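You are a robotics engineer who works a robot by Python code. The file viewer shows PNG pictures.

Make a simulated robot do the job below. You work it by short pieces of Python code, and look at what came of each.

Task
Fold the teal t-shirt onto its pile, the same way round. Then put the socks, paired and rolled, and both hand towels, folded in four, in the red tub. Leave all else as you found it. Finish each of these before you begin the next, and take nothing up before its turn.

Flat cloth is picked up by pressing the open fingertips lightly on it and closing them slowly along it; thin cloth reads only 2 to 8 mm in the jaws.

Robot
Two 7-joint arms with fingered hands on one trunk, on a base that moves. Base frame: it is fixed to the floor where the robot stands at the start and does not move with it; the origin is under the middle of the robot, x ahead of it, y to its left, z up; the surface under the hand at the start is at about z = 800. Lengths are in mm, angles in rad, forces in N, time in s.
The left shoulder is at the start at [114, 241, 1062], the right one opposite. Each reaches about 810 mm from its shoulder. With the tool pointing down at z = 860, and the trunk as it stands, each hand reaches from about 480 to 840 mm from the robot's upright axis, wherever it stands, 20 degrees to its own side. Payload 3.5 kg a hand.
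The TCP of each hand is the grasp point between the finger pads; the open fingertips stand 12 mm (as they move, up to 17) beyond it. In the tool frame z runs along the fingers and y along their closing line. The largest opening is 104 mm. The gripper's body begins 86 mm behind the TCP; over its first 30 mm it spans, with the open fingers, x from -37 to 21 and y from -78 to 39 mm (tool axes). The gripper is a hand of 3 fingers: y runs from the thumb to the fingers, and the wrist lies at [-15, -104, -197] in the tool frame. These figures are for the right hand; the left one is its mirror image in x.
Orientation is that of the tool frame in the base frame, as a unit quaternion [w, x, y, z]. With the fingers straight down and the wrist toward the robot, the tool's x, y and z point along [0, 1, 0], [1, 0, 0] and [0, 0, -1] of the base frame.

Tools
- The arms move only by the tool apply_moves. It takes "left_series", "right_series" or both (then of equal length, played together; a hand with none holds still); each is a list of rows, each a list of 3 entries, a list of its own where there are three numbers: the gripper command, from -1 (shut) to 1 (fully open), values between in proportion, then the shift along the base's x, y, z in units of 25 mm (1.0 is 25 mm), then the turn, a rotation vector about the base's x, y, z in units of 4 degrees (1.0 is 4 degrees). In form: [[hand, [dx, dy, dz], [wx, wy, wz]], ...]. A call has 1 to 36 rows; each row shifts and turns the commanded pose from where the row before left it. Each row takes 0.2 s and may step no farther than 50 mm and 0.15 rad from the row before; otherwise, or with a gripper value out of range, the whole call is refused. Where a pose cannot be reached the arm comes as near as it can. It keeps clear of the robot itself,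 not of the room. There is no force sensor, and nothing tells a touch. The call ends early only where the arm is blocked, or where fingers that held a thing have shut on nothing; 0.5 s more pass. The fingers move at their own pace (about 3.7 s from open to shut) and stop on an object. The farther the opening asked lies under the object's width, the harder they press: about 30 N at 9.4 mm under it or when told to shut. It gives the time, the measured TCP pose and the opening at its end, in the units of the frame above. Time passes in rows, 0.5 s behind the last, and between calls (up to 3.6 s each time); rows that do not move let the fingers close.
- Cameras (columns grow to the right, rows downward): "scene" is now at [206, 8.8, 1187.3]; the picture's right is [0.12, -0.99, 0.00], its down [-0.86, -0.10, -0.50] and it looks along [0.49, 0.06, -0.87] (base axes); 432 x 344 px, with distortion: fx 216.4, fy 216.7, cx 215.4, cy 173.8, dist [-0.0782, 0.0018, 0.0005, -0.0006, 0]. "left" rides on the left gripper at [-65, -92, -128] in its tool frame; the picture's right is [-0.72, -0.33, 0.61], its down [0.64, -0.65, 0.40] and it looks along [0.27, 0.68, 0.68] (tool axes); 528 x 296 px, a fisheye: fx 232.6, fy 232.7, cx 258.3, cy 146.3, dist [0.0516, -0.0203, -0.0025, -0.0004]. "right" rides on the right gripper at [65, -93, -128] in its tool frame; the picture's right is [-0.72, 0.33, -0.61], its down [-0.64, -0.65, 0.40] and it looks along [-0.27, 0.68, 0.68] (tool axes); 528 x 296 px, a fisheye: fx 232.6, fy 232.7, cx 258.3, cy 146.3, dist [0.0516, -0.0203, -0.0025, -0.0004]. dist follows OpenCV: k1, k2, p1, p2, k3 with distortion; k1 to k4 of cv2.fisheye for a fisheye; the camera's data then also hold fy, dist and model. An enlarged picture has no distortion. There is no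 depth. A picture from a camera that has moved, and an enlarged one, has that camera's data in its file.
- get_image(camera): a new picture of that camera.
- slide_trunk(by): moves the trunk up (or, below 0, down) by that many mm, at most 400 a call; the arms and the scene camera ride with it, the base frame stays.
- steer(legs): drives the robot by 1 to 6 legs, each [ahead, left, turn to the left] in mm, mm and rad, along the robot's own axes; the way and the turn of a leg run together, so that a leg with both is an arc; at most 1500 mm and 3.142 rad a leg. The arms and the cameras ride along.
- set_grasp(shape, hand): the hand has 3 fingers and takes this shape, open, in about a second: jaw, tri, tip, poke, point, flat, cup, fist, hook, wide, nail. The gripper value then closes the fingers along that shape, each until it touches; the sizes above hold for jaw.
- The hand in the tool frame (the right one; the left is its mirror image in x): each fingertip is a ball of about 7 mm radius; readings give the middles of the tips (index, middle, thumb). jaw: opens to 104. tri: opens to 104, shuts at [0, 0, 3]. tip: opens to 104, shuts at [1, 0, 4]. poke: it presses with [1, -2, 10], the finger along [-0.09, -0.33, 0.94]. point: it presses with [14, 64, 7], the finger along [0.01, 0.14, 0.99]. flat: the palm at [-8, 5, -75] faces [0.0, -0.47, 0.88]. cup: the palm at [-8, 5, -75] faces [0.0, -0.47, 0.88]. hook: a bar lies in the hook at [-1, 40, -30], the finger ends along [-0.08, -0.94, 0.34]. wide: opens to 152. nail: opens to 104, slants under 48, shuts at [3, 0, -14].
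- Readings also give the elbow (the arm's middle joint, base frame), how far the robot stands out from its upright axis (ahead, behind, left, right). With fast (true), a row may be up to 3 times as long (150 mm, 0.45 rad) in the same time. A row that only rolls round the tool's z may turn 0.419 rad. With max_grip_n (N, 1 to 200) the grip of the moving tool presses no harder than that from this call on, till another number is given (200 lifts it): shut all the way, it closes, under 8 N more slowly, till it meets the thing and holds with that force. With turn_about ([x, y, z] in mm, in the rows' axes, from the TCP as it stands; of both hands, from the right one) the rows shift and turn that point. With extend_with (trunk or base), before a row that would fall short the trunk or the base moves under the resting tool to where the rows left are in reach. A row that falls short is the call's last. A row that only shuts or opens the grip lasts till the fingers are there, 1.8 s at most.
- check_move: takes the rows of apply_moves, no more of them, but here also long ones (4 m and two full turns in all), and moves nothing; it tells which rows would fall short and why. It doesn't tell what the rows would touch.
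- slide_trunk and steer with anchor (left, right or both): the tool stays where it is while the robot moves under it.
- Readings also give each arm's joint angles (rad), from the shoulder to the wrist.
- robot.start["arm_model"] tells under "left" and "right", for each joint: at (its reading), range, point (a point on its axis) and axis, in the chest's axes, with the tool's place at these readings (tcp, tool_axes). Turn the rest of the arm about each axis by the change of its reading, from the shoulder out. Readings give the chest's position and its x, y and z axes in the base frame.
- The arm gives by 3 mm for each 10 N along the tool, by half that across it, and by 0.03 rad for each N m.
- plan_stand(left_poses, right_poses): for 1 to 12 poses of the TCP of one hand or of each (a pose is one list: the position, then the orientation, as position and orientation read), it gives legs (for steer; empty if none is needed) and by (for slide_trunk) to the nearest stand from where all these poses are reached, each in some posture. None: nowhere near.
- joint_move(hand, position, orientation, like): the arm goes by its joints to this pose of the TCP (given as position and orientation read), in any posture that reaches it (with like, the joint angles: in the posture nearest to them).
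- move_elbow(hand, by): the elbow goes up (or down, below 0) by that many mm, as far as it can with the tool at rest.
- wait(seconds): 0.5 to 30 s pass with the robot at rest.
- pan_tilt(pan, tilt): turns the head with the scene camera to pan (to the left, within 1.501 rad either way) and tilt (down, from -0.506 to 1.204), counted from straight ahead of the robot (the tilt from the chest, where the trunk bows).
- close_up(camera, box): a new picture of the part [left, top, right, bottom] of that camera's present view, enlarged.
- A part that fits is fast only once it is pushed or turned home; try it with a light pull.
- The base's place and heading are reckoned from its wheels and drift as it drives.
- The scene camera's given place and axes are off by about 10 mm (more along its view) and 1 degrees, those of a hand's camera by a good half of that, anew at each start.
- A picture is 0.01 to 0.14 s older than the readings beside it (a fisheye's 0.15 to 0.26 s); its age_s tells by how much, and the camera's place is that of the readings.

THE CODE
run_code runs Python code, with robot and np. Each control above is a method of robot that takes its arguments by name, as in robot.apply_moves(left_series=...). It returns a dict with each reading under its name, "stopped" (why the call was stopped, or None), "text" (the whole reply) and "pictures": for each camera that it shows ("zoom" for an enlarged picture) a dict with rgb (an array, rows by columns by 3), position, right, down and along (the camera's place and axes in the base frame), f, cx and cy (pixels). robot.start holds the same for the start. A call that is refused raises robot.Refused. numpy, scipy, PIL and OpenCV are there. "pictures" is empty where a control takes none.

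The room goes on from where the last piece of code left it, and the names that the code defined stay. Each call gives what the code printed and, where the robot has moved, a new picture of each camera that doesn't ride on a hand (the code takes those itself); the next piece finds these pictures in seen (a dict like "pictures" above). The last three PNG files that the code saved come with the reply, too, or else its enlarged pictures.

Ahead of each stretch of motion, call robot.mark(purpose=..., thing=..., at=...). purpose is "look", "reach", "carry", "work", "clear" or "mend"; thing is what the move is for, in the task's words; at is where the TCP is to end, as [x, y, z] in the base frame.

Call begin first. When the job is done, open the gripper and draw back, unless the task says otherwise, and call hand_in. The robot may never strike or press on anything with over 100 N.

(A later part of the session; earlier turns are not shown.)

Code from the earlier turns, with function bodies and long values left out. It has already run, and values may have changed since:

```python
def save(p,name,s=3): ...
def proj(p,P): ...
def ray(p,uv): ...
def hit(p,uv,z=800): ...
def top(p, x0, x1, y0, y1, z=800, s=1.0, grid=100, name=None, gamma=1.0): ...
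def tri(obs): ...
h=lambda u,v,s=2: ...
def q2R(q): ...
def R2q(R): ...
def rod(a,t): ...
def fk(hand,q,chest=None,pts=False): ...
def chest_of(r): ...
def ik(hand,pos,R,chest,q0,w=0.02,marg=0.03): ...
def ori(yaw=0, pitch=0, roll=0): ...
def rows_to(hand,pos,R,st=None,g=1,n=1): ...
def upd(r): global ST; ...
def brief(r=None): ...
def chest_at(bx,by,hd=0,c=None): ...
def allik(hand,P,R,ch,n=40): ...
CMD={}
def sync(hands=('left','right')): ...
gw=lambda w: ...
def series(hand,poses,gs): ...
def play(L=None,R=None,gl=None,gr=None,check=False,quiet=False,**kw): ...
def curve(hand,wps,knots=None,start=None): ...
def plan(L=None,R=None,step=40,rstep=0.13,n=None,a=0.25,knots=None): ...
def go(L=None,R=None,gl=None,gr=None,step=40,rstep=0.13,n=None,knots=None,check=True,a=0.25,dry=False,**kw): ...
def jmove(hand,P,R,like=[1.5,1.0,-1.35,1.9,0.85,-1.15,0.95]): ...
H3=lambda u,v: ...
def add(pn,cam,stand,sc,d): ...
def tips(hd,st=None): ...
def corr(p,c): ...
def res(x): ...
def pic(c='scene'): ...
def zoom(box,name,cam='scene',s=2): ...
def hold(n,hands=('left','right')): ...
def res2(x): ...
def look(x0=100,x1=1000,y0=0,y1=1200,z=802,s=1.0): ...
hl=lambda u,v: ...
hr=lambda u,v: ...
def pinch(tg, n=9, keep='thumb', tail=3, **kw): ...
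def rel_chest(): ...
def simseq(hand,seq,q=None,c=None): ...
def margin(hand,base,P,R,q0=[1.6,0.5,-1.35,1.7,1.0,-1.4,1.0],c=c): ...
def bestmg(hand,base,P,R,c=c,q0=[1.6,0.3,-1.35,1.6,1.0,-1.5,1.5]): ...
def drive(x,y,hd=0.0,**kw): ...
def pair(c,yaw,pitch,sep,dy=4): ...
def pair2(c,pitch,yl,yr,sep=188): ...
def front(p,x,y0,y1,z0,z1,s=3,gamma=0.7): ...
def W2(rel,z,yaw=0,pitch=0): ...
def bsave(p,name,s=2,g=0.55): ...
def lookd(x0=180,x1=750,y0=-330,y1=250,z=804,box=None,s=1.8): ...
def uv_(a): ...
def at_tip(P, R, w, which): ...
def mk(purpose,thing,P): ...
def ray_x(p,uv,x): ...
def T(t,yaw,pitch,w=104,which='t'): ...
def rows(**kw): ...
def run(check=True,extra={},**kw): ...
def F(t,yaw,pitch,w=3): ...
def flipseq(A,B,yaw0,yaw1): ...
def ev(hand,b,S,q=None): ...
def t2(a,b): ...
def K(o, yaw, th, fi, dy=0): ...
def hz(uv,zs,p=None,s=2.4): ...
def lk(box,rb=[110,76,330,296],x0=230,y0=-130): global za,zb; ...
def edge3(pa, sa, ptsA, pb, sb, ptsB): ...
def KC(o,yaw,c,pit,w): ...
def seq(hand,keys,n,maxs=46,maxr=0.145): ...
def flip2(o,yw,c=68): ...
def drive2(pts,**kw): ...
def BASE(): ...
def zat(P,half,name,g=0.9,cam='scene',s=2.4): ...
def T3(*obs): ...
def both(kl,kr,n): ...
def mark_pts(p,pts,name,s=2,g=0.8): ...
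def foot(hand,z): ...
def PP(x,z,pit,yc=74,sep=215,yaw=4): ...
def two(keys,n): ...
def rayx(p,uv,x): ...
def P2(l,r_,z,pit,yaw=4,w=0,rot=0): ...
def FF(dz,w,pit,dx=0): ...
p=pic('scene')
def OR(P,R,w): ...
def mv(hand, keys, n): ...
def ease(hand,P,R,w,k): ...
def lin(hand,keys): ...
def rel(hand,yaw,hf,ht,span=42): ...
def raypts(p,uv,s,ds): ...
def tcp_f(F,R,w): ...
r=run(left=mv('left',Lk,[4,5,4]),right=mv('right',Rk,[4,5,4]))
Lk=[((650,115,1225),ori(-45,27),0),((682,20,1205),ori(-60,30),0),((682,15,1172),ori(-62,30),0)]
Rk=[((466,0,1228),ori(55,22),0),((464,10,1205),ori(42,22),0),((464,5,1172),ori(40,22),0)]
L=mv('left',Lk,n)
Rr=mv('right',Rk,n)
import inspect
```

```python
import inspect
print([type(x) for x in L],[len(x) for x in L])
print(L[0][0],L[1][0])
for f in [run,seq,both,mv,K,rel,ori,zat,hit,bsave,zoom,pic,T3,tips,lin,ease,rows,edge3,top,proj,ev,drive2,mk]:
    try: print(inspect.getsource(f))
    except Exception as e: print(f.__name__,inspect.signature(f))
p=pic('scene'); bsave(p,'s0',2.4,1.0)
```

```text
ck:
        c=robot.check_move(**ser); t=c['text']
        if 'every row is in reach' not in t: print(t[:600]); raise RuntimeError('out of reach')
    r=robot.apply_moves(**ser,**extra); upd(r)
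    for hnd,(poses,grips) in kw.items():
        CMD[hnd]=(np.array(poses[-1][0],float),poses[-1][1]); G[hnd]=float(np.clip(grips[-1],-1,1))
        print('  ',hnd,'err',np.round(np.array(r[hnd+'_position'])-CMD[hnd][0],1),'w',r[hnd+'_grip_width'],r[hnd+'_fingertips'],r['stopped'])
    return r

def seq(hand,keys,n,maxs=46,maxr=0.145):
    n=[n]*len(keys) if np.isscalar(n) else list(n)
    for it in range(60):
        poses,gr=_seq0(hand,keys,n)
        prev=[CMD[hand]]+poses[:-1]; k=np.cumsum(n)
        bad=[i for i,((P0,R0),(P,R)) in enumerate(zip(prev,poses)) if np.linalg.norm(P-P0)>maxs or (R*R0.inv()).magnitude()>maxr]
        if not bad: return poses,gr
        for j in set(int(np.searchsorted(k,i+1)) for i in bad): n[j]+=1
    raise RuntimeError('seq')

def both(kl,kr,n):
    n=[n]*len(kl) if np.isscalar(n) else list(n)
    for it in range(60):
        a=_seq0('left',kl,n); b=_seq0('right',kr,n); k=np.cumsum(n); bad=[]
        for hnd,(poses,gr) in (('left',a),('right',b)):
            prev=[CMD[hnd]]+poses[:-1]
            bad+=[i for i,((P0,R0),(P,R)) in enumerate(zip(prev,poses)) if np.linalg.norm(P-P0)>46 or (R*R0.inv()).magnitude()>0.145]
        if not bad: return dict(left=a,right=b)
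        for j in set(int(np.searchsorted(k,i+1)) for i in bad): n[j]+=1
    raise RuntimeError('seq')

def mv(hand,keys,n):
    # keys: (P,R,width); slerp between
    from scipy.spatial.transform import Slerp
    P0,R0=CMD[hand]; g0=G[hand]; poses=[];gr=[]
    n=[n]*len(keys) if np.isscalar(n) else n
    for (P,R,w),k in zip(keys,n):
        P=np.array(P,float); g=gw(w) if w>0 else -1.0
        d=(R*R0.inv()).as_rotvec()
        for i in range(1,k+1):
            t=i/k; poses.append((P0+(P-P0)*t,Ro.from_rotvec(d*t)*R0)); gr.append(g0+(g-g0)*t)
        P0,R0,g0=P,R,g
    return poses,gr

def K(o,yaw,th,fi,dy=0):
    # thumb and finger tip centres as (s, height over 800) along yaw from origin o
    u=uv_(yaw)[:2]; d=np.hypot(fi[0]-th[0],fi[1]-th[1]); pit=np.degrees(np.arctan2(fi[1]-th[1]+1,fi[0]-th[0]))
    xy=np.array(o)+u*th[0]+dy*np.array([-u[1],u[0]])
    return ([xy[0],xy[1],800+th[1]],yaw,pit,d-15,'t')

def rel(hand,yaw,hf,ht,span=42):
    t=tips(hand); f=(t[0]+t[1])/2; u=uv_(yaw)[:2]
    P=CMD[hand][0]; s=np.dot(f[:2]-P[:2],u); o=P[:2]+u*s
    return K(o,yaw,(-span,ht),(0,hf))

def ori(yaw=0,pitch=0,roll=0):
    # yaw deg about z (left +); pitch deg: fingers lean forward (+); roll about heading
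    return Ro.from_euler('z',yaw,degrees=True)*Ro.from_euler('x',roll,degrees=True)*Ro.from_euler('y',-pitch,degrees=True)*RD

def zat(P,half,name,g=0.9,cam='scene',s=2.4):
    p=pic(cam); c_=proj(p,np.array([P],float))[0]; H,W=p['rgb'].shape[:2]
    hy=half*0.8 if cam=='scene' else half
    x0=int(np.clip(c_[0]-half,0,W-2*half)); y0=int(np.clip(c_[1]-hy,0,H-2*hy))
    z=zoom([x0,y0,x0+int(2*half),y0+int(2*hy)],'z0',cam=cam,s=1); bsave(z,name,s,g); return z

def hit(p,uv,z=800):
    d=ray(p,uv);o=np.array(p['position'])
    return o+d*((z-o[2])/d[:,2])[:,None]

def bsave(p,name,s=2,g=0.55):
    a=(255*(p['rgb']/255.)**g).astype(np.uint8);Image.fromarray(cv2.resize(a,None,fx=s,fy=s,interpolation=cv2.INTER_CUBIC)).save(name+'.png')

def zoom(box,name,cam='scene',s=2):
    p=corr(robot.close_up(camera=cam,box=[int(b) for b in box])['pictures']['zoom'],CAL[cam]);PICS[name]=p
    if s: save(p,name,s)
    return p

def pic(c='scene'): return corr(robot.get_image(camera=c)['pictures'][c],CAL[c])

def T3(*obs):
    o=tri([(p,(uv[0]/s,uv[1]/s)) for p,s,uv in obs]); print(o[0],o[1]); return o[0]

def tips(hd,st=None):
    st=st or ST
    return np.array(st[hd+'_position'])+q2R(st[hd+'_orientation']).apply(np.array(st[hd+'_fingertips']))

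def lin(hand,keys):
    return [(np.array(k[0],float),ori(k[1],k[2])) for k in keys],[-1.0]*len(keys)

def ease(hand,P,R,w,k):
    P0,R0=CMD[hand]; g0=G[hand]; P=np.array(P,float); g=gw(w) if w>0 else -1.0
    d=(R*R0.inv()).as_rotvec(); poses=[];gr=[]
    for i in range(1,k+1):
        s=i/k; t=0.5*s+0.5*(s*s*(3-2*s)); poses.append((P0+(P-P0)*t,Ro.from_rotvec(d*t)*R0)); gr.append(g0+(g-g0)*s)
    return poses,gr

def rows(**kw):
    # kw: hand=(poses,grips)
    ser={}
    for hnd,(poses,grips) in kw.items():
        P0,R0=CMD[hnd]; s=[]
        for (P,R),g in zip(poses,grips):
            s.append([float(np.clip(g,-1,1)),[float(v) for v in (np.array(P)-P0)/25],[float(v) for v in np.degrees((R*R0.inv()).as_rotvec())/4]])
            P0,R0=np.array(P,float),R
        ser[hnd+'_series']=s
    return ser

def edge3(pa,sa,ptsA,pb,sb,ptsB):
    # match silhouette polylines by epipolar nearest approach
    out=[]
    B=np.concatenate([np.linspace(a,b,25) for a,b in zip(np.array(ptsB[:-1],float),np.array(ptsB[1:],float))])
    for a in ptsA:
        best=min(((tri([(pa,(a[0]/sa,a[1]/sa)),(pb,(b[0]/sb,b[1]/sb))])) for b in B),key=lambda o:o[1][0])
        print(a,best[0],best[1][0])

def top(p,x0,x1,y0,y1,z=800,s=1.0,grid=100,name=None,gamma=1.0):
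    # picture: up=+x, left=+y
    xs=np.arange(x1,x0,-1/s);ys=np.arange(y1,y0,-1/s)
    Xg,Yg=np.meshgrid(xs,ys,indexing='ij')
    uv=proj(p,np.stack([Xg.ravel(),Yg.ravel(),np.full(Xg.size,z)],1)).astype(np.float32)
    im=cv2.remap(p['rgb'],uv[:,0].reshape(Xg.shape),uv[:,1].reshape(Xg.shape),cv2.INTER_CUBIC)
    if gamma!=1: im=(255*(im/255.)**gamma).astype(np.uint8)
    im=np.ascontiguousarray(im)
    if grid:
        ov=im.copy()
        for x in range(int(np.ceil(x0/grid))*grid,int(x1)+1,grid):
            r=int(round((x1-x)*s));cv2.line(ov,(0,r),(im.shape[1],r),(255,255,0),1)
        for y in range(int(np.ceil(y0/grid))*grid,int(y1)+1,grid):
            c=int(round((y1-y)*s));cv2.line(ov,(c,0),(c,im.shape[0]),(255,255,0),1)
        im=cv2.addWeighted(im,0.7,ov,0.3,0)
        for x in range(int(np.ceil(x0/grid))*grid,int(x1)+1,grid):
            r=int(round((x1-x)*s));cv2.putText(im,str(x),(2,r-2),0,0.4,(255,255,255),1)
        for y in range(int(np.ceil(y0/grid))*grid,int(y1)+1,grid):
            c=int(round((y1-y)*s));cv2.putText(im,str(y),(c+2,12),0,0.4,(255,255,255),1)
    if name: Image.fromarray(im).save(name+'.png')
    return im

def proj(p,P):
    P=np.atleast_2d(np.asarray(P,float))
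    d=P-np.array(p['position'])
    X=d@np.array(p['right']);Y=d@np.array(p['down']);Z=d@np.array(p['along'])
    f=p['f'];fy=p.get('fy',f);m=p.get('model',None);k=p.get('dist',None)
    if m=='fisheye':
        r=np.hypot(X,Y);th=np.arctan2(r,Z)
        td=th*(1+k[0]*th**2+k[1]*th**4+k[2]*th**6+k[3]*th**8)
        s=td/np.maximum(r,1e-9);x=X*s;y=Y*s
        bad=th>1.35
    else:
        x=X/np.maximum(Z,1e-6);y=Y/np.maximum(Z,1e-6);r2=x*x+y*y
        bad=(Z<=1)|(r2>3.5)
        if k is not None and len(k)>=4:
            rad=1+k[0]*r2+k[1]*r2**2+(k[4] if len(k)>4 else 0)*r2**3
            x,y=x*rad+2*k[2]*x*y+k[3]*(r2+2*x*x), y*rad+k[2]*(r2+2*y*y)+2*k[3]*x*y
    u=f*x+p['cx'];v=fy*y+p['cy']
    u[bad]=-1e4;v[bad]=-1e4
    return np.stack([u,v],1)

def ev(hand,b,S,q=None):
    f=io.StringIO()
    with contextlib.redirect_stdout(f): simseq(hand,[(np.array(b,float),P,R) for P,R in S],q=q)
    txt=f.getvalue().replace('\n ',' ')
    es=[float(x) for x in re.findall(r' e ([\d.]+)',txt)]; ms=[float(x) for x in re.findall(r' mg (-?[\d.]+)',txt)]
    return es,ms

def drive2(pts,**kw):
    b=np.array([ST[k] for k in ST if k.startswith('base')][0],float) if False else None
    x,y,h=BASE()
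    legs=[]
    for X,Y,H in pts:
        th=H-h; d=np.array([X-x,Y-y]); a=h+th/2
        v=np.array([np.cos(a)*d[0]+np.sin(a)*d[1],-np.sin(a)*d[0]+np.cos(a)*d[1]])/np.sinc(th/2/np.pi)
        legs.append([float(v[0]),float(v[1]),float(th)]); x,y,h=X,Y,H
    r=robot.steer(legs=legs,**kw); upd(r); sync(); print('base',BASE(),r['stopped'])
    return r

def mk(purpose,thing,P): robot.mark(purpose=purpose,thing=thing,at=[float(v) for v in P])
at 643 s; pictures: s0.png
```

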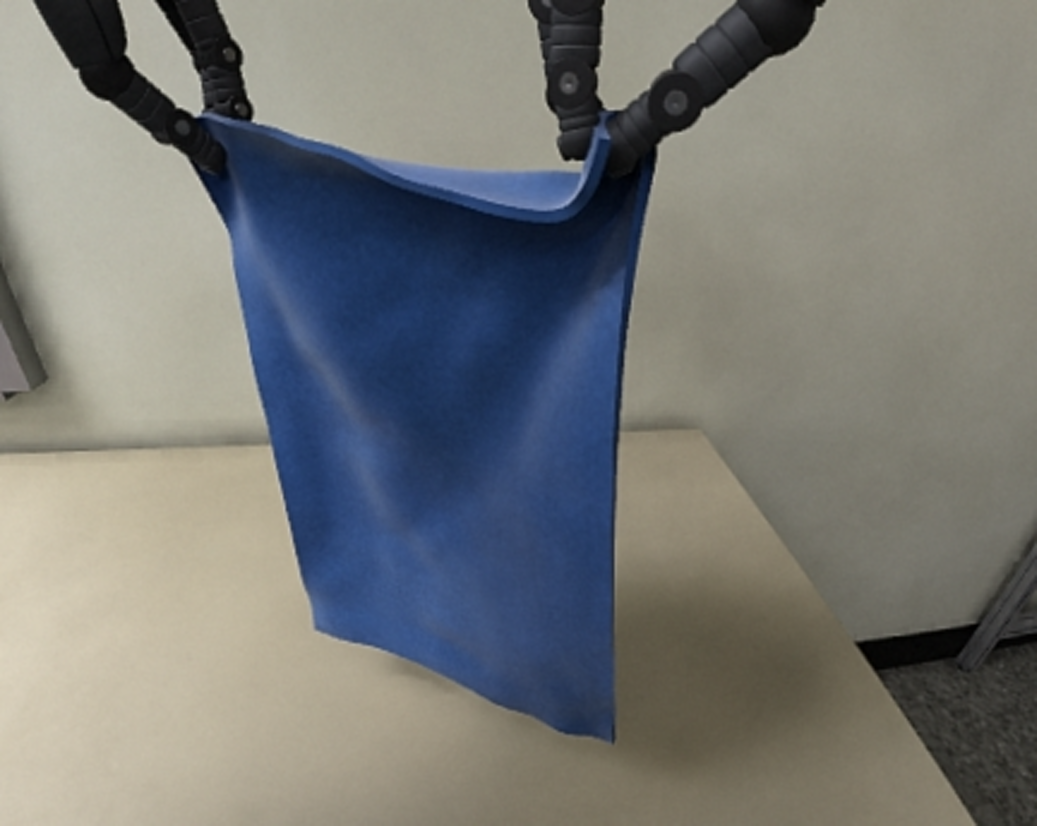

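```python
for a,b in zip(L[0],Rr[0]): print(np.round(a[0]),'|',np.round(b[0]), round(np.linalg.norm(a[0]-b[0])))
print(L[1],Rr[1])
mk('work','blue hand towel',(680,376,865))
r=run(left=L,right=Rr)
r=robot.pan_tilt(pan=0.15,tilt=0.72); upd(r)
p=pic('scene'); bsave(p,'s0',2.4,1.0)
top(p,250,950,-200,550,z=803,s=1.2,name='t0')
```

```text
[ 605.  170. 1232.] | [ 470.    8. 1237.] 211
[ 620.  152. 1230.] | [ 469.    5. 1234.] 210
[ 635.  133. 1228.] | [ 468.    2. 1231.] 213
[ 650.  115. 1225.] | [ 466.    0. 1228.] 217
[ 658.   91. 1220.] | [ 466.    2. 1222.] 212
[ 666.   68. 1215.] | [ 465.    5. 1216.] 210
[ 674.   44. 1210.] | [ 464.    8. 1211.] 213
[ 682.   20. 1205.] | [ 464.   10. 1205.] 218
[ 682.   18. 1188.] | [ 464.    8. 1188.] 218
[ 682.   15. 1172.] | [ 464.    5. 1172.] 218
[ 680.   58. 1150.] | [ 462.   52. 1150.] 218
[ 680.  100. 1128.] | [ 462.   94. 1128.] 218
[ 680.  140. 1102.] | [ 462.  134. 1102.] 218
[ 680.  178. 1073.] | [ 462.  172. 1073.] 218
[ 680.  214. 1041.] | [ 462.  208. 1041.] 218
[ 680.  248. 1007.] | [ 462.  242. 1007.] 218
[680. 281. 972.] | [462. 275. 972.] 218
[680. 314. 937.] | [462. 308. 937.] 218
[680. 346. 901.] | [462. 340. 901.] 218
[680. 376. 865.] | [462. 370. 865.] 218
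[-1.0, -1.0, -1.0, -1.0, -1.0, -1.0, -1.0, -1.0, -1.0, -1.0, -1.0, -1.0, -1.0, -1.0, -1.0, -1.0, -1.0, -1.0, -1.0, -1.0] [-1.0, -1.0, -1.0, -1.0, -1.0, -1.0, -1.0, -1.0, -1.0, -1.0, -1.0, -1.0, -1.0, -1.0, -1.0, -1.0, -1.0, -1.0, -1.0, -1.0]
Traceback (most recent call last):
  File "code242", line 4, in <module>
    r=run(left=L,right=Rr)
  File "code85", line 17, in run
    r=robot.apply_moves(**ser,**extra); upd(r)
Refused: row 11 steps farther than a row can; nothing moved
at 643 s; pictures: scene
```

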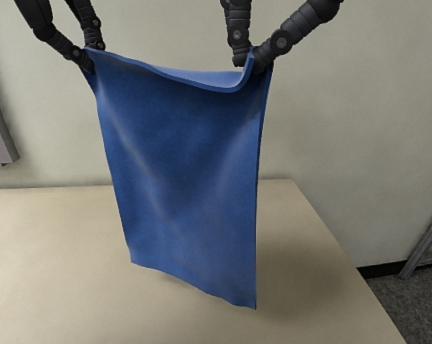

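```python
Rr[0][9]=(np.array([464,10,1172.]),Rr[0][9][1]); Rr[0][8]=(np.array([464,10,1188.]),Rr[0][8][1])
for S in (L,Rr):
    print([ (round(np.linalg.norm(b[0]-a[0])),round((b[1]*a[1].inv()).magnitude(),3)) for a,b in zip(S[0][:-1],S[0][1:])])
mk('work','blue hand towel',(680,376,865))
r=run(left=L,right=Rr)
r=robot.pan_tilt(pan=0.15,tilt=0.72); upd(r)
p=pic('scene'); bsave(p,'s0',2.4,1.0)
top(p,250,950,-200,550,z=803,s=1.2,name='t0')
```

```text
[(24, 0.07), (24, 0.07), (24, 0.07), (26, 0.067), (26, 0.067), (26, 0.067), (26, 0.067), (17, 0.017), (17, 0.017), (48, 0.025), (47, 0.025), (48, 0.025), (48, 0.025), (48, 0.025), (48, 0.025), (48, 0.025), (48, 0.025), (48, 0.025), (47, 0.025)]
[(4, 0.048), (4, 0.048), (4, 0.048), (6, 0.057), (6, 0.057), (6, 0.057), (6, 0.057), (17, 0.017), (16, 0.017), (47, 0.02), (47, 0.02), (48, 0.02), (48, 0.02), (48, 0.02), (48, 0.02), (48, 0.02), (48, 0.02), (48, 0.02), (47, 0.02)]
   left err [-0.5  1.  -0.8] w 3.8 [[-5.8, 8.3, 4.2], [10.4, 6.1, 2.4], [-1.9, -5.9, 2.2]] None
   right err [ 0.5 -0.4 -0.2] w 2.5 [[5.9, 6.7, 3.9], [-11.2, 4.9, 1.3], [1.0, -5.3, 1.5]] None
at 649 s; pictures: scene, s0.png, t0.png
```

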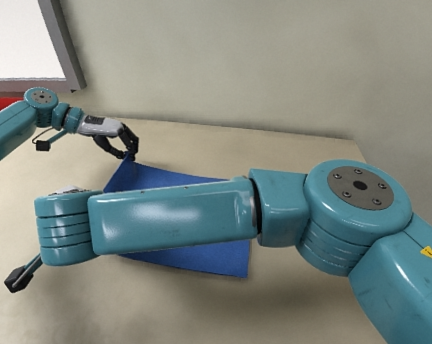

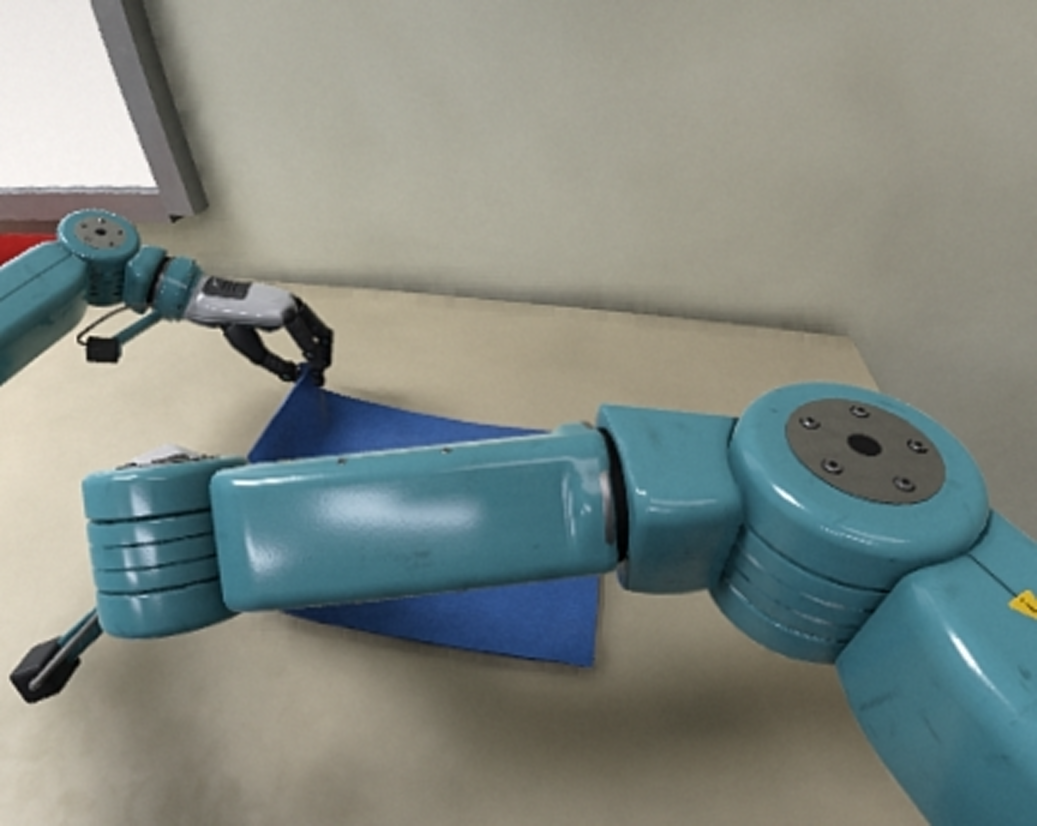

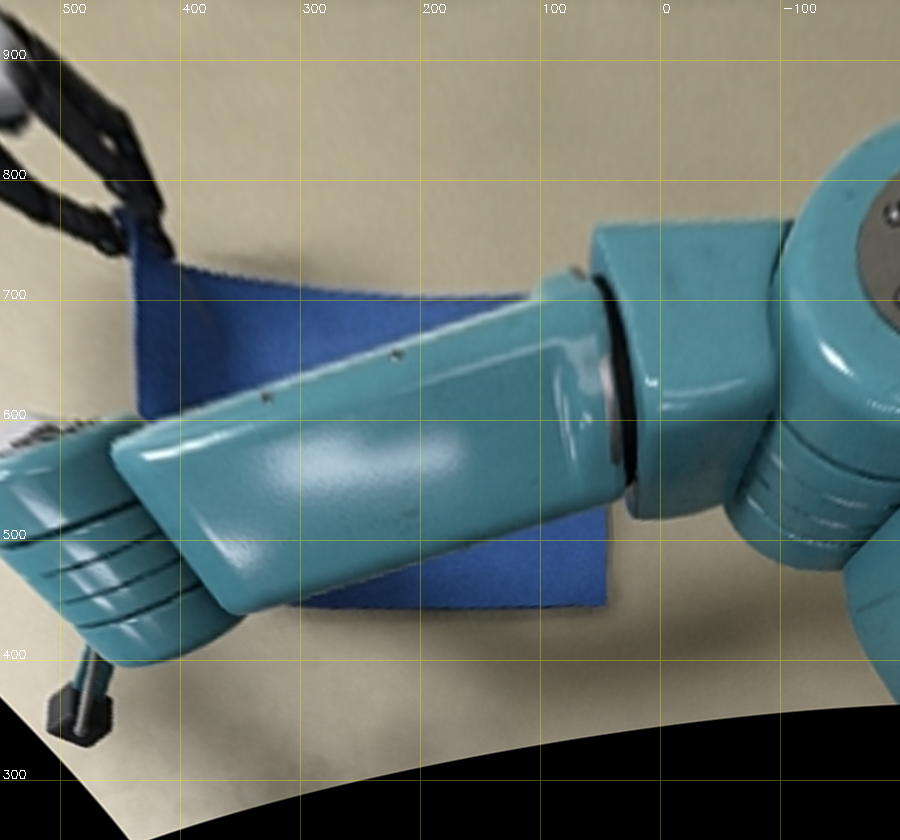

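```python
pr=pic('right'); bsave(pr,'r0',2,0.8); pl=pic('left'); bsave(pl,'l0',2,0.8); brief()
print(tips('right'),tips('left'))
```

```text
t 649.1 stopped None base [39.1, 66.3, 0.009] chest [136.1, 68.7, 1066.3] trunk [-160.0, 594.0]
  left [679.5, 376.9, 864.5] [0.172, 0.973, 0.154, 0.027] w 3.8 q [1.58, 0.869, -1.225, 0.951, 2.311, -1.283, -1.353] elb [363.0, 523.0, 1015.0]
  right [462.7, 369.4, 864.9] [0.044, 0.354, 0.927, 0.115] w 2.5 q [1.777, -0.394, -1.625, 1.443, 0.696, -1.115, 1.223] elb [423.0, -27.0, 1043.0]
[[463.268026   378.8860897  862.75490125]
 [474.42791282 365.71322457 864.83877992]
 [458.77359148 366.50852485 862.14996589]] [[676.83464834 366.32360471 863.40192754]
 [691.41505439 373.87788536 864.33176792]
 [676.21274574 380.86740691 860.41176788]]
at 649 s; pictures: r0.png, l0.png
```

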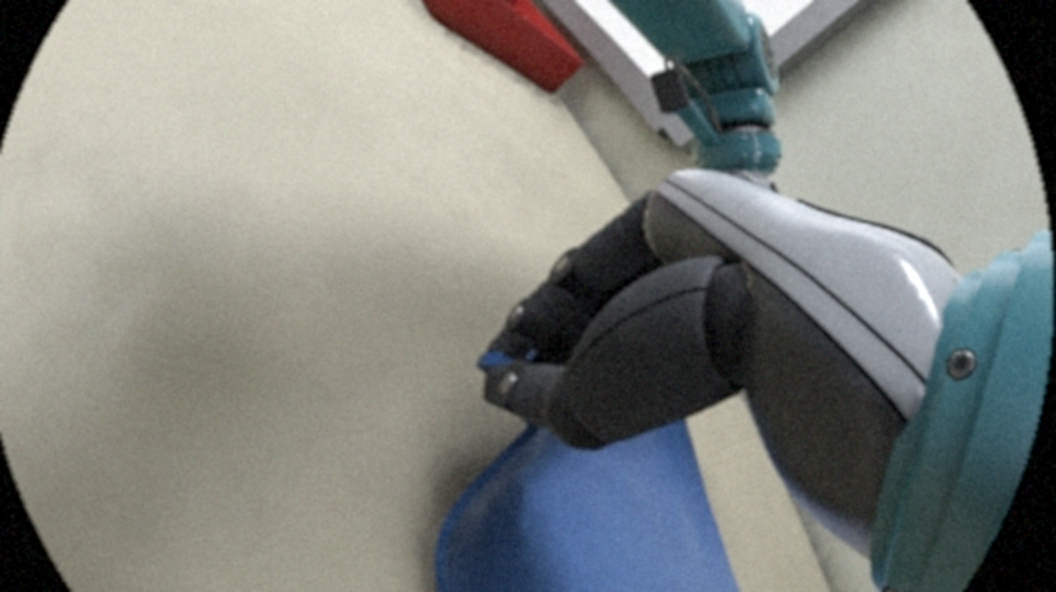

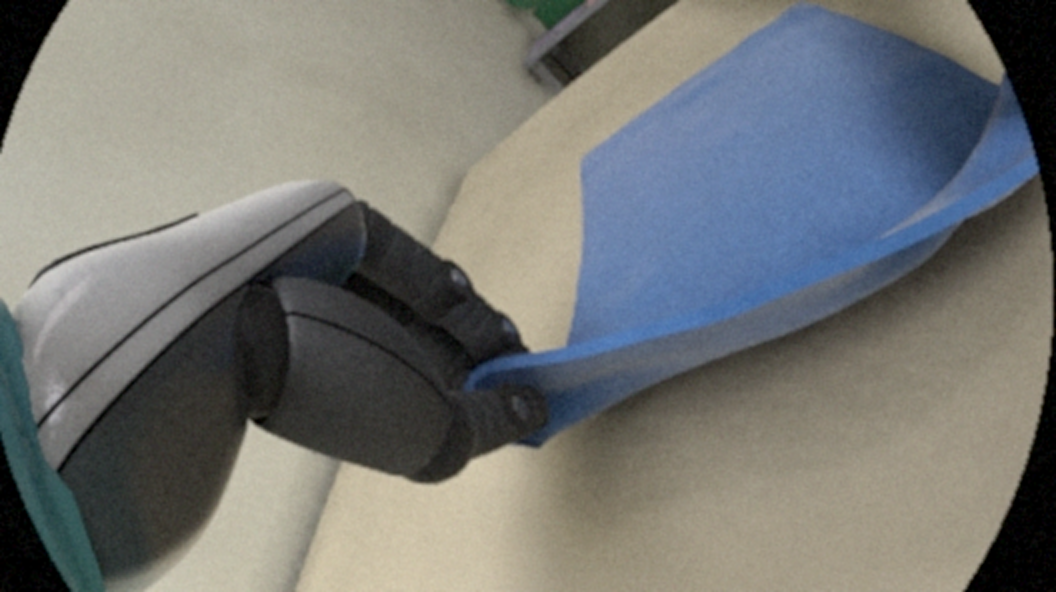

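```python
print('B',hit(pl,np.array([[583,157],[805,3]])/2,805))
mk('clear','blue hand towel',(485,345,925))
r=run(right=seq('right',[((462,371,864),48,14,38,'c'),((470,366,895),50,14,46,'c'),((490,335,930),55,14,50,'c')],[5,2,2]))
pr=pic('right'); bsave(pr,'r0',2,0.8); pl=pic('left'); bsave(pl,'l0',2,0.8)
p=pic('scene'); bsave(p,'s0',2.4,1.0)
```

```text
B [[700.70224145  46.51949861 805.        ]
 [444.0528816   44.61508779 805.        ]]
   right err [ 0.3 -0.2 -0.7] w 49.5 [[6.1, 31.2, 3.3], [-10.9, 31.9, 3.4], [0.2, -32.9, 3.2]] None
at 653 s; pictures: scene, r0.png, l0.png, s0.png
```

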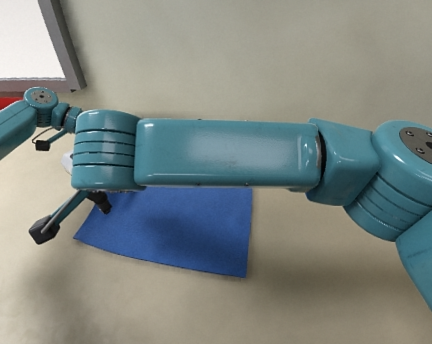

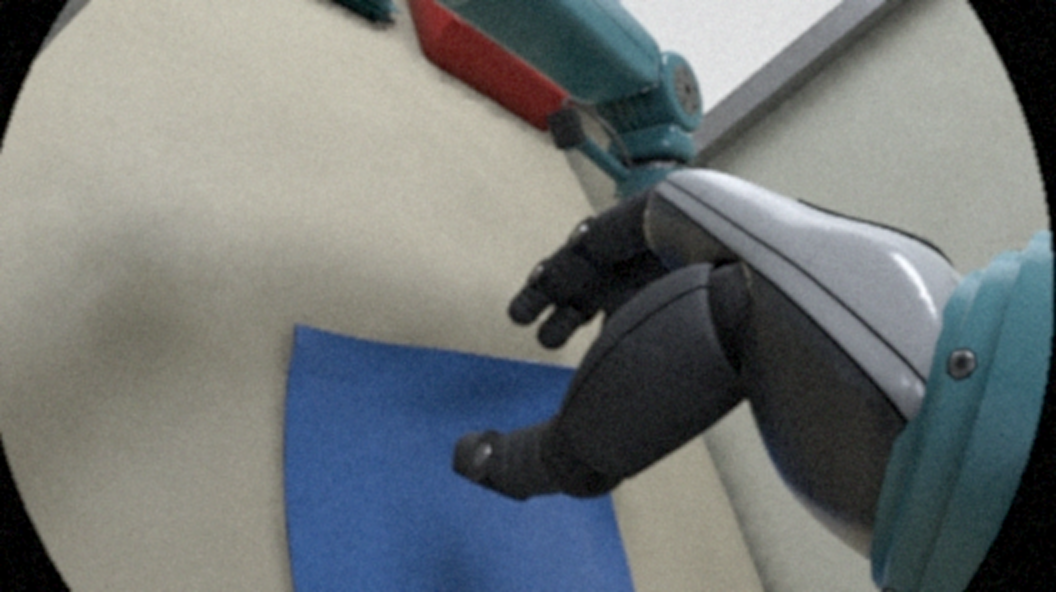

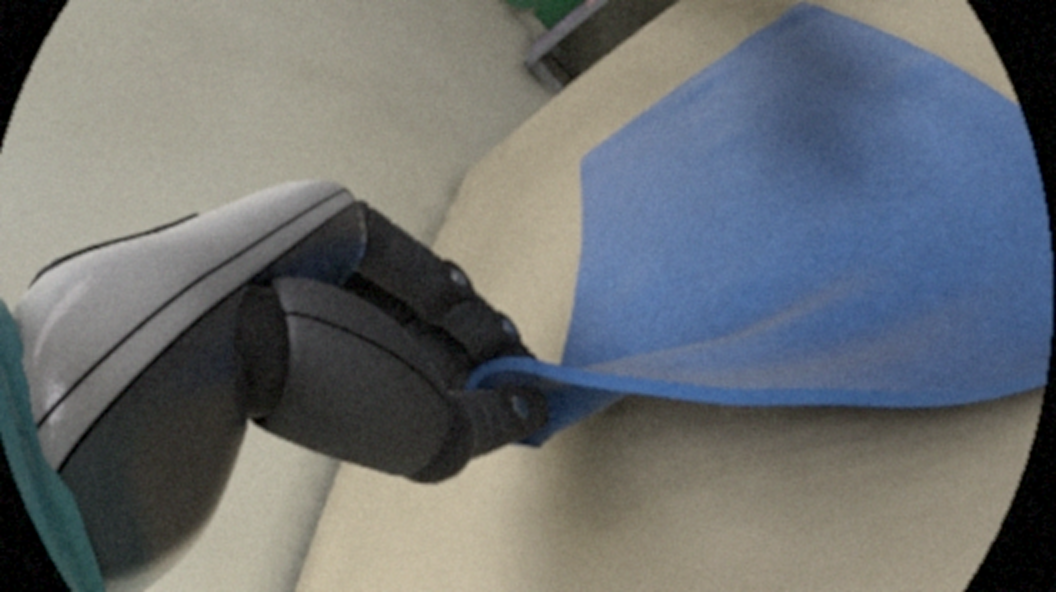

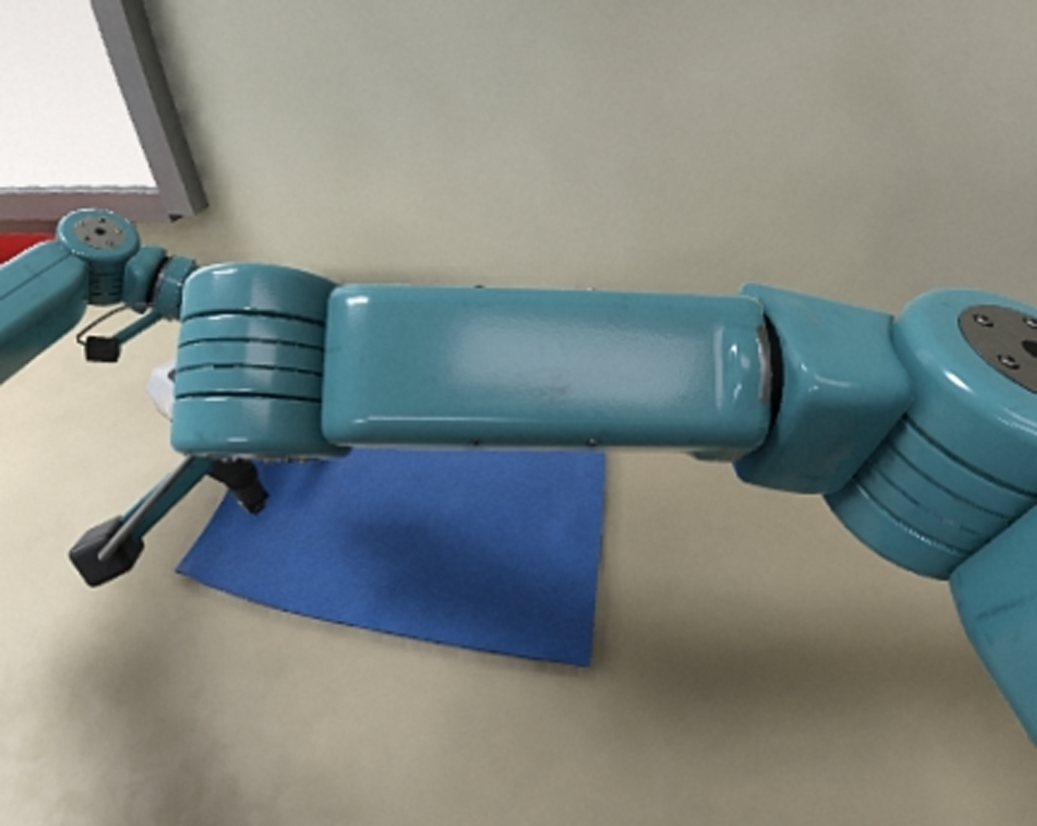

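```python
E=np.array([682,46.]); yaw=90; u=uv_(yaw)[:2]; o=E-11*u
k1=K(o,yaw,(0,45),(45,47))
mk('reach','blue hand towel',(682,52,812))
r=run(right=seq('right',[((600,160,915),74,8,38,'c'),k1],[5,5]))
pr=pic('right'); bsave(pr,'r0',2,0.8); pl=pic('left'); bsave(pl,'l0',2,0.8)
zs=zat((690,50,803),40,'s0')
print(tips('right'))
```

```text
right err [ 0.1 -0.6 -0.7] w 30.2 [[5.9, 22.2, 3.8], [-10.0, 22.0, 4.3], [0.0, -22.3, 2.5]] None
[[676.01548303  79.05405217 846.48375199]
 [691.91539655  79.01572374 845.94404753]
 [682.27124772  34.61428936 844.83363394]]
at 656 s; pictures: scene, l0.png, z0.png, s0.png
```

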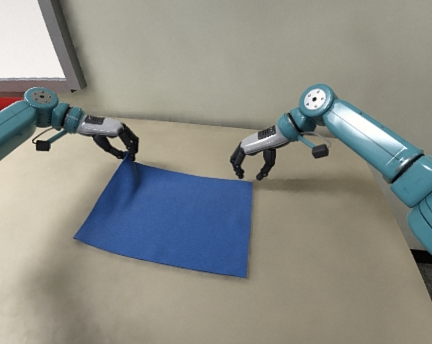

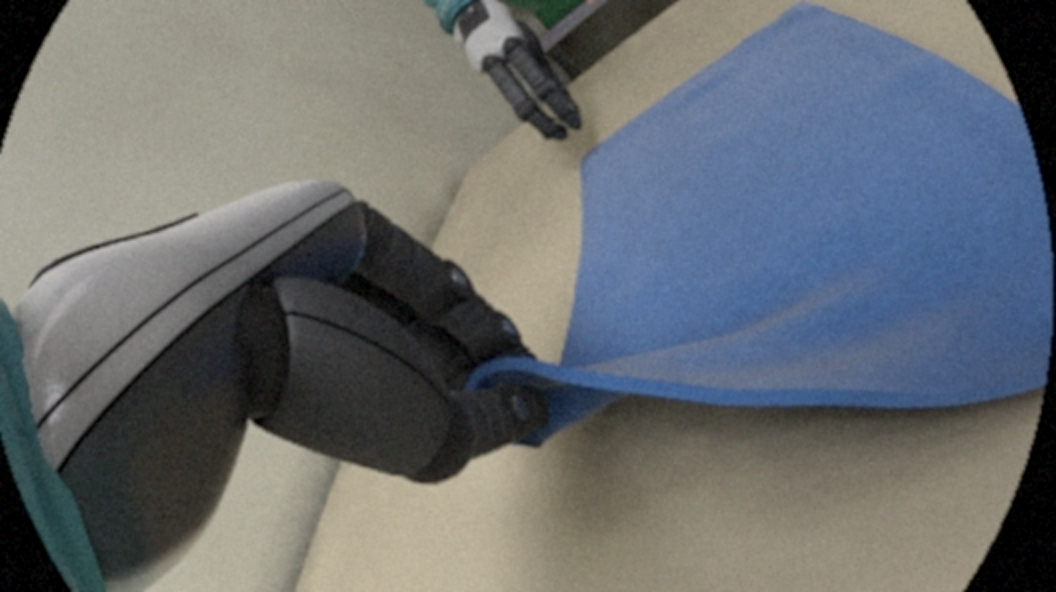

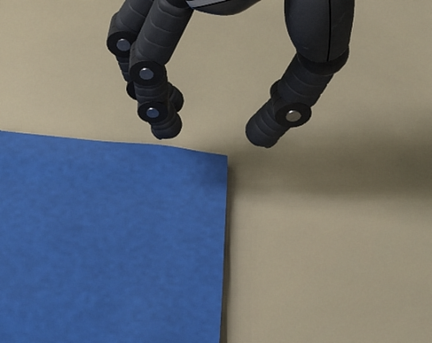

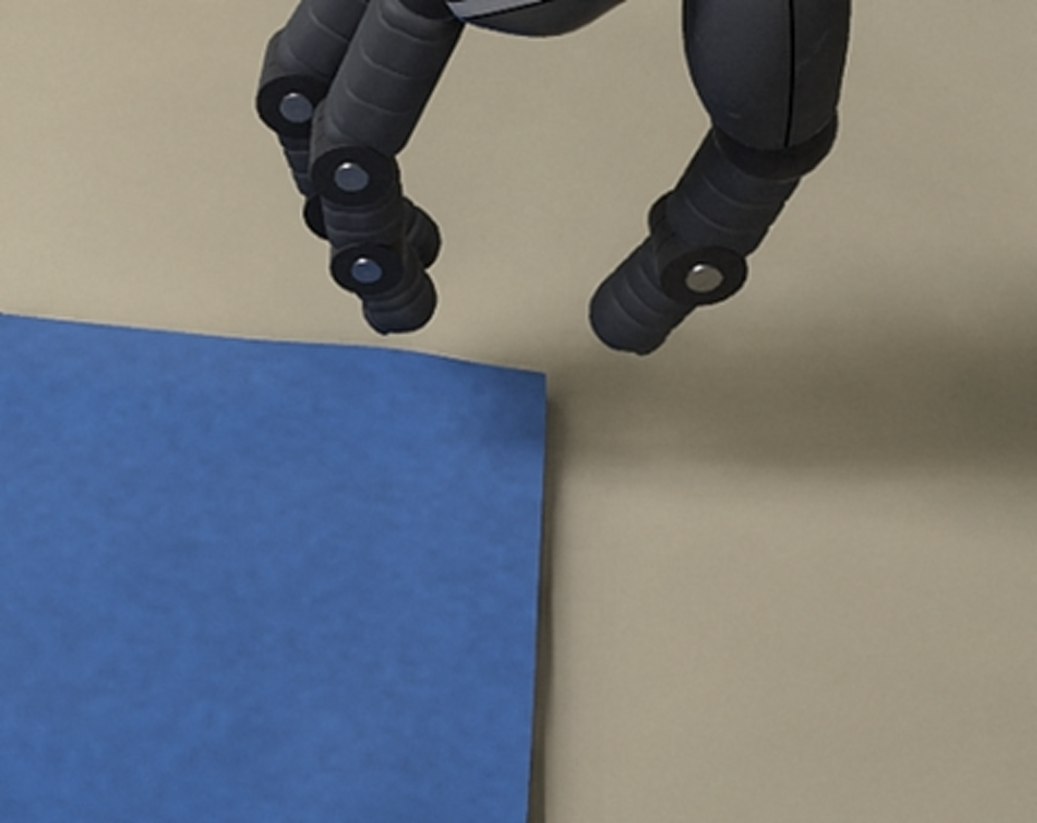

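View /workdir/runs/start0/r0.png

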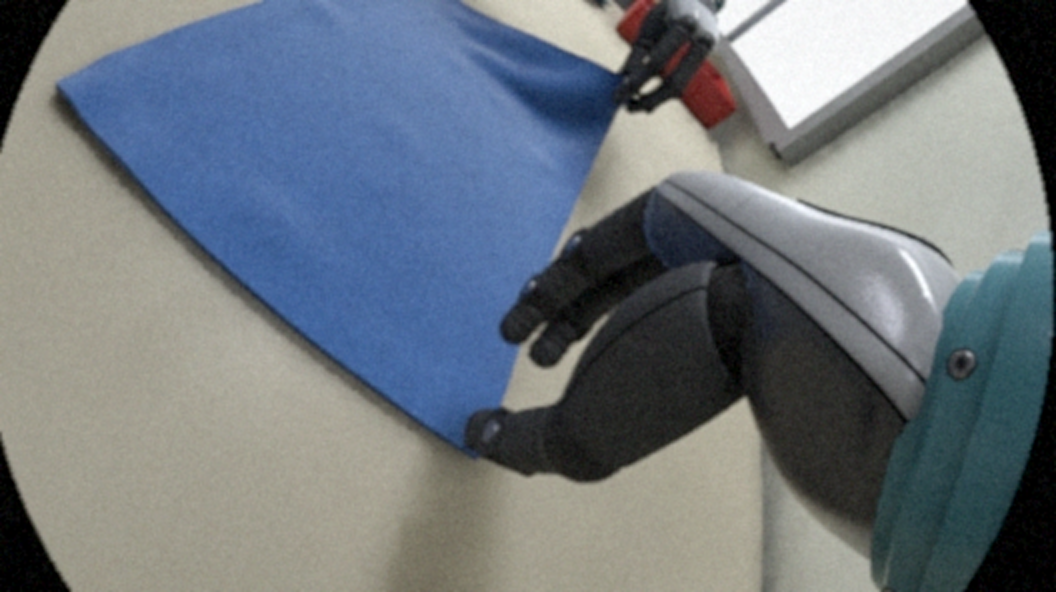

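```python
print(hit(zs,np.array([[546,374],[400,349],[528,820]])/2.4,806))
print(proj(zs,tips('right'))*2.4)
```

```text
[[701.06142093  45.4307018  806.        ]
 [703.23549766  76.61576276 806.        ]
 [585.23213514  44.28571643 806.        ]]
[[395.86587826 297.11293064]
 [401.93158024 245.47692539]
 [622.54691706 308.63843719]]
at 656 s; pictures: none, as the robot has not moved
```

```python
T3((zs,2.4,(546,374)),(pr,2,(478,457)))
E=np.array([681,45.]); o=E-11*u
r=run(right=seq('right',[K(o,yaw,(0,16),(45,19)),K(o,yaw,(0,6.6),(45,8.5)),K(o,yaw,(1,6.6),(34,8.5))],[2,2,4]))
print(tips('right'))
pr=pic('right'); bsave(pr,'r0',2,0.8)
zs=zat((690,50,803),30,'s0')
```

```text
[702.2  46.1 806.4] [1.3 1.3]
   right err [0.3 0.5 0.9] w 16.0 [[6.1, 11.0, 2.4], [-10.7, 13.2, 1.6], [1.5, -5.8, -0.3]] None
[[675.18547785  62.86012684 810.47375041]
 [691.9773937   65.0098252  811.53693386]
 [679.81147524  45.89380059 811.67121519]]
at 659 s; pictures: scene, r0.png, z0.png, s0.png
```

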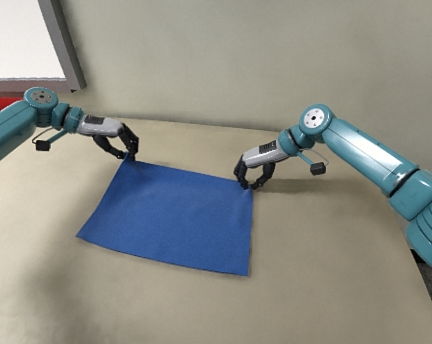

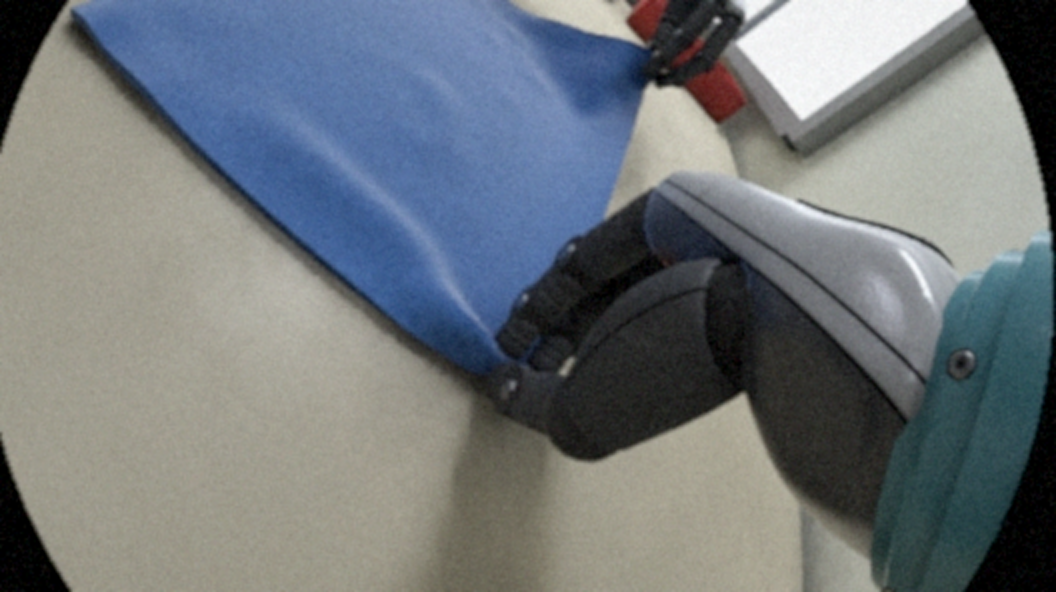

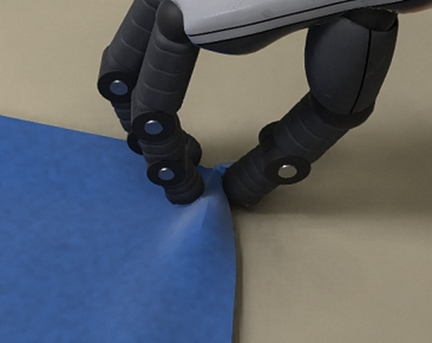

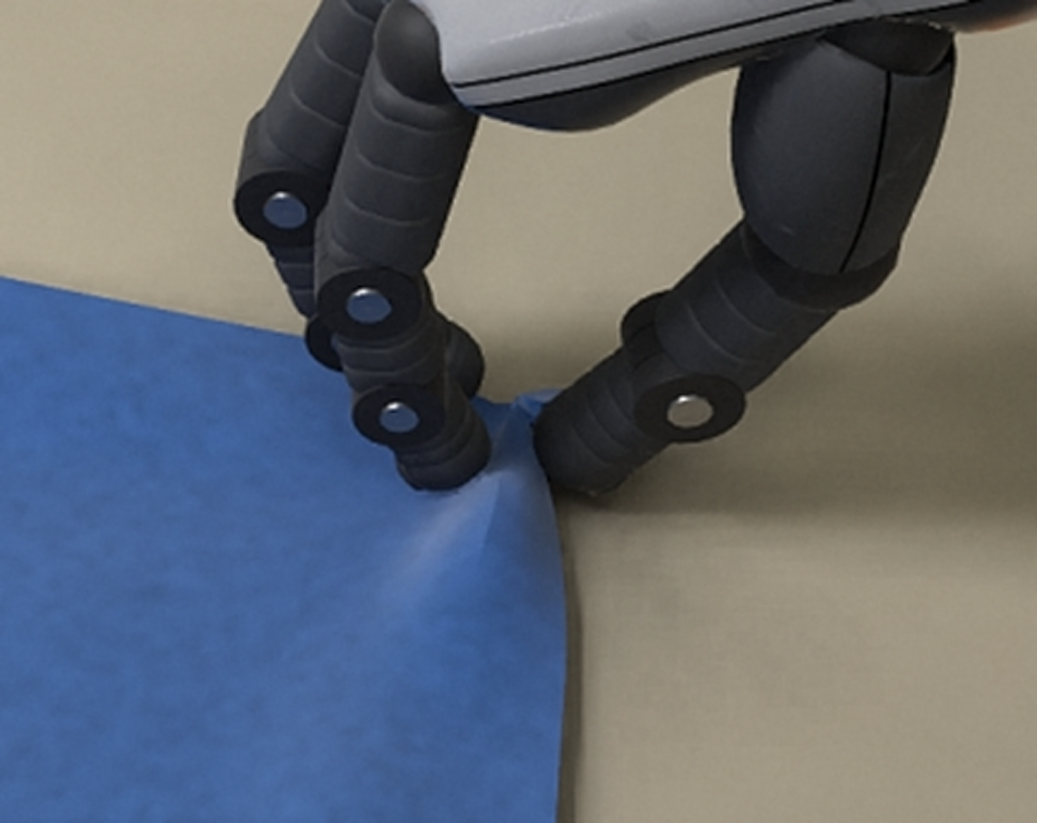

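```python
P=CMD['right'][0]; print(P)
r=run(right=seq('right',[((P[0],P[1],812.5),90,6,4,'c'),((P[0],P[1],813),90,7,0,'c'),((P[0],P[1],813),90,7,0,'c')],[2,1,2]),extra=dict(max_grip_n=16))
mk('work','blue hand towel',(681,50,850))
r=run(right=seq('right',[((P[0],P[1]+2,850),88,14,0,'c')],[3]))
print(tips('right'))
pr=pic('right'); bsave(pr,'r0',2,0.8)
zs=zat((690,50,843),30,'s0')
```

```text
[681.          51.20125126 811.03530807]
   right err [ 0.9 -0.7 -0.3] w 9.0 [[7.2, 9.2, 2.6], [-11.8, 10.4, 3.1], [1.5, -5.8, 1.3]] None
   right err [ 0.1 -0.4 -0.3] w 5.0 [[6.3, 8.7, 3.1], [-11.0, 6.3, 2.5], [0.8, -4.8, 1.1]] None
[[675.08529235  62.17578944 848.74718088]
 [692.3017502   59.17563834 848.79887397]
 [680.17144001  48.42656965 847.48620612]]
at 661 s; pictures: scene, r0.png, z0.png, s0.png
```

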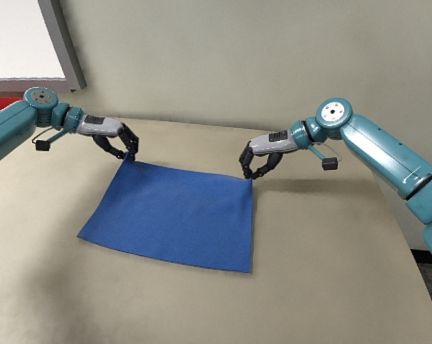

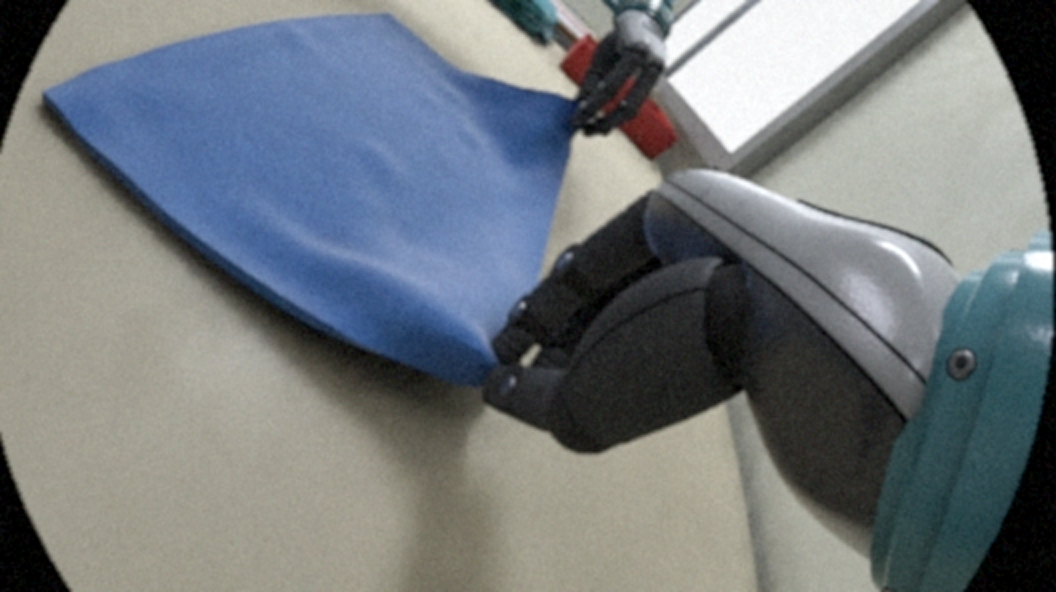

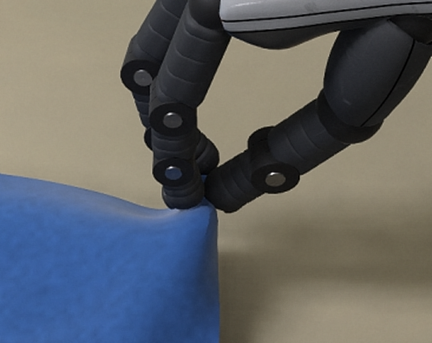

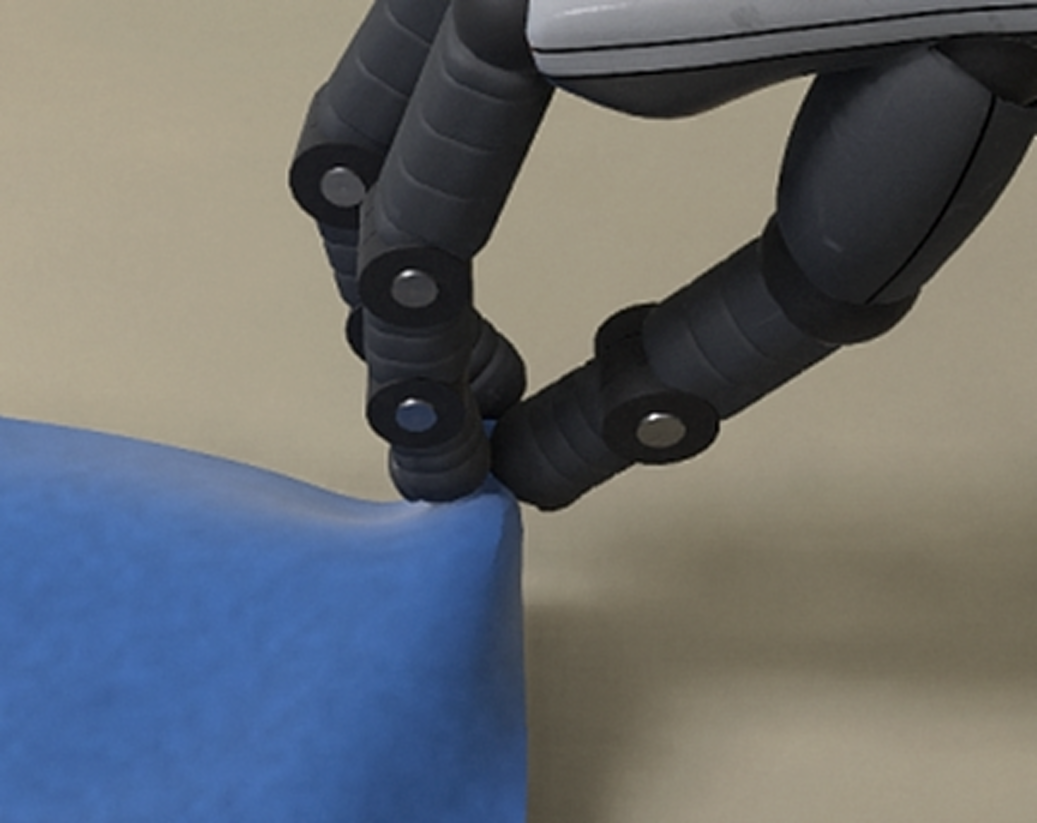

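```python
z1=zat((681,53,846),40,'r0',cam='right',s=2,g=0.7)
z2=zat((681,53,846),26,'l0',cam='left',s=2,g=0.7)
brief()
```

```text
t 661.1 stopped None base [39.1, 66.3, 0.009] chest [136.3, 68.8, 1065.9] trunk [-160.0, 594.0]
  left [679.6, 377.0, 864.5] [0.171, 0.973, 0.154, 0.027] w 3.5 q [1.58, 0.869, -1.223, 0.953, 2.311, -1.283, -1.353] elb [363.0, 524.0, 1015.0]
  right [681.1, 52.8, 849.7] [0.003, 0.015, 0.993, 0.12] w 5.0 q [1.597, 0.297, -1.204, 0.958, 1.955, -1.161, -1.059] elb [447.0, -233.0, 999.0]
at 661 s; pictures: r0.png, z0.png, l0.png
```

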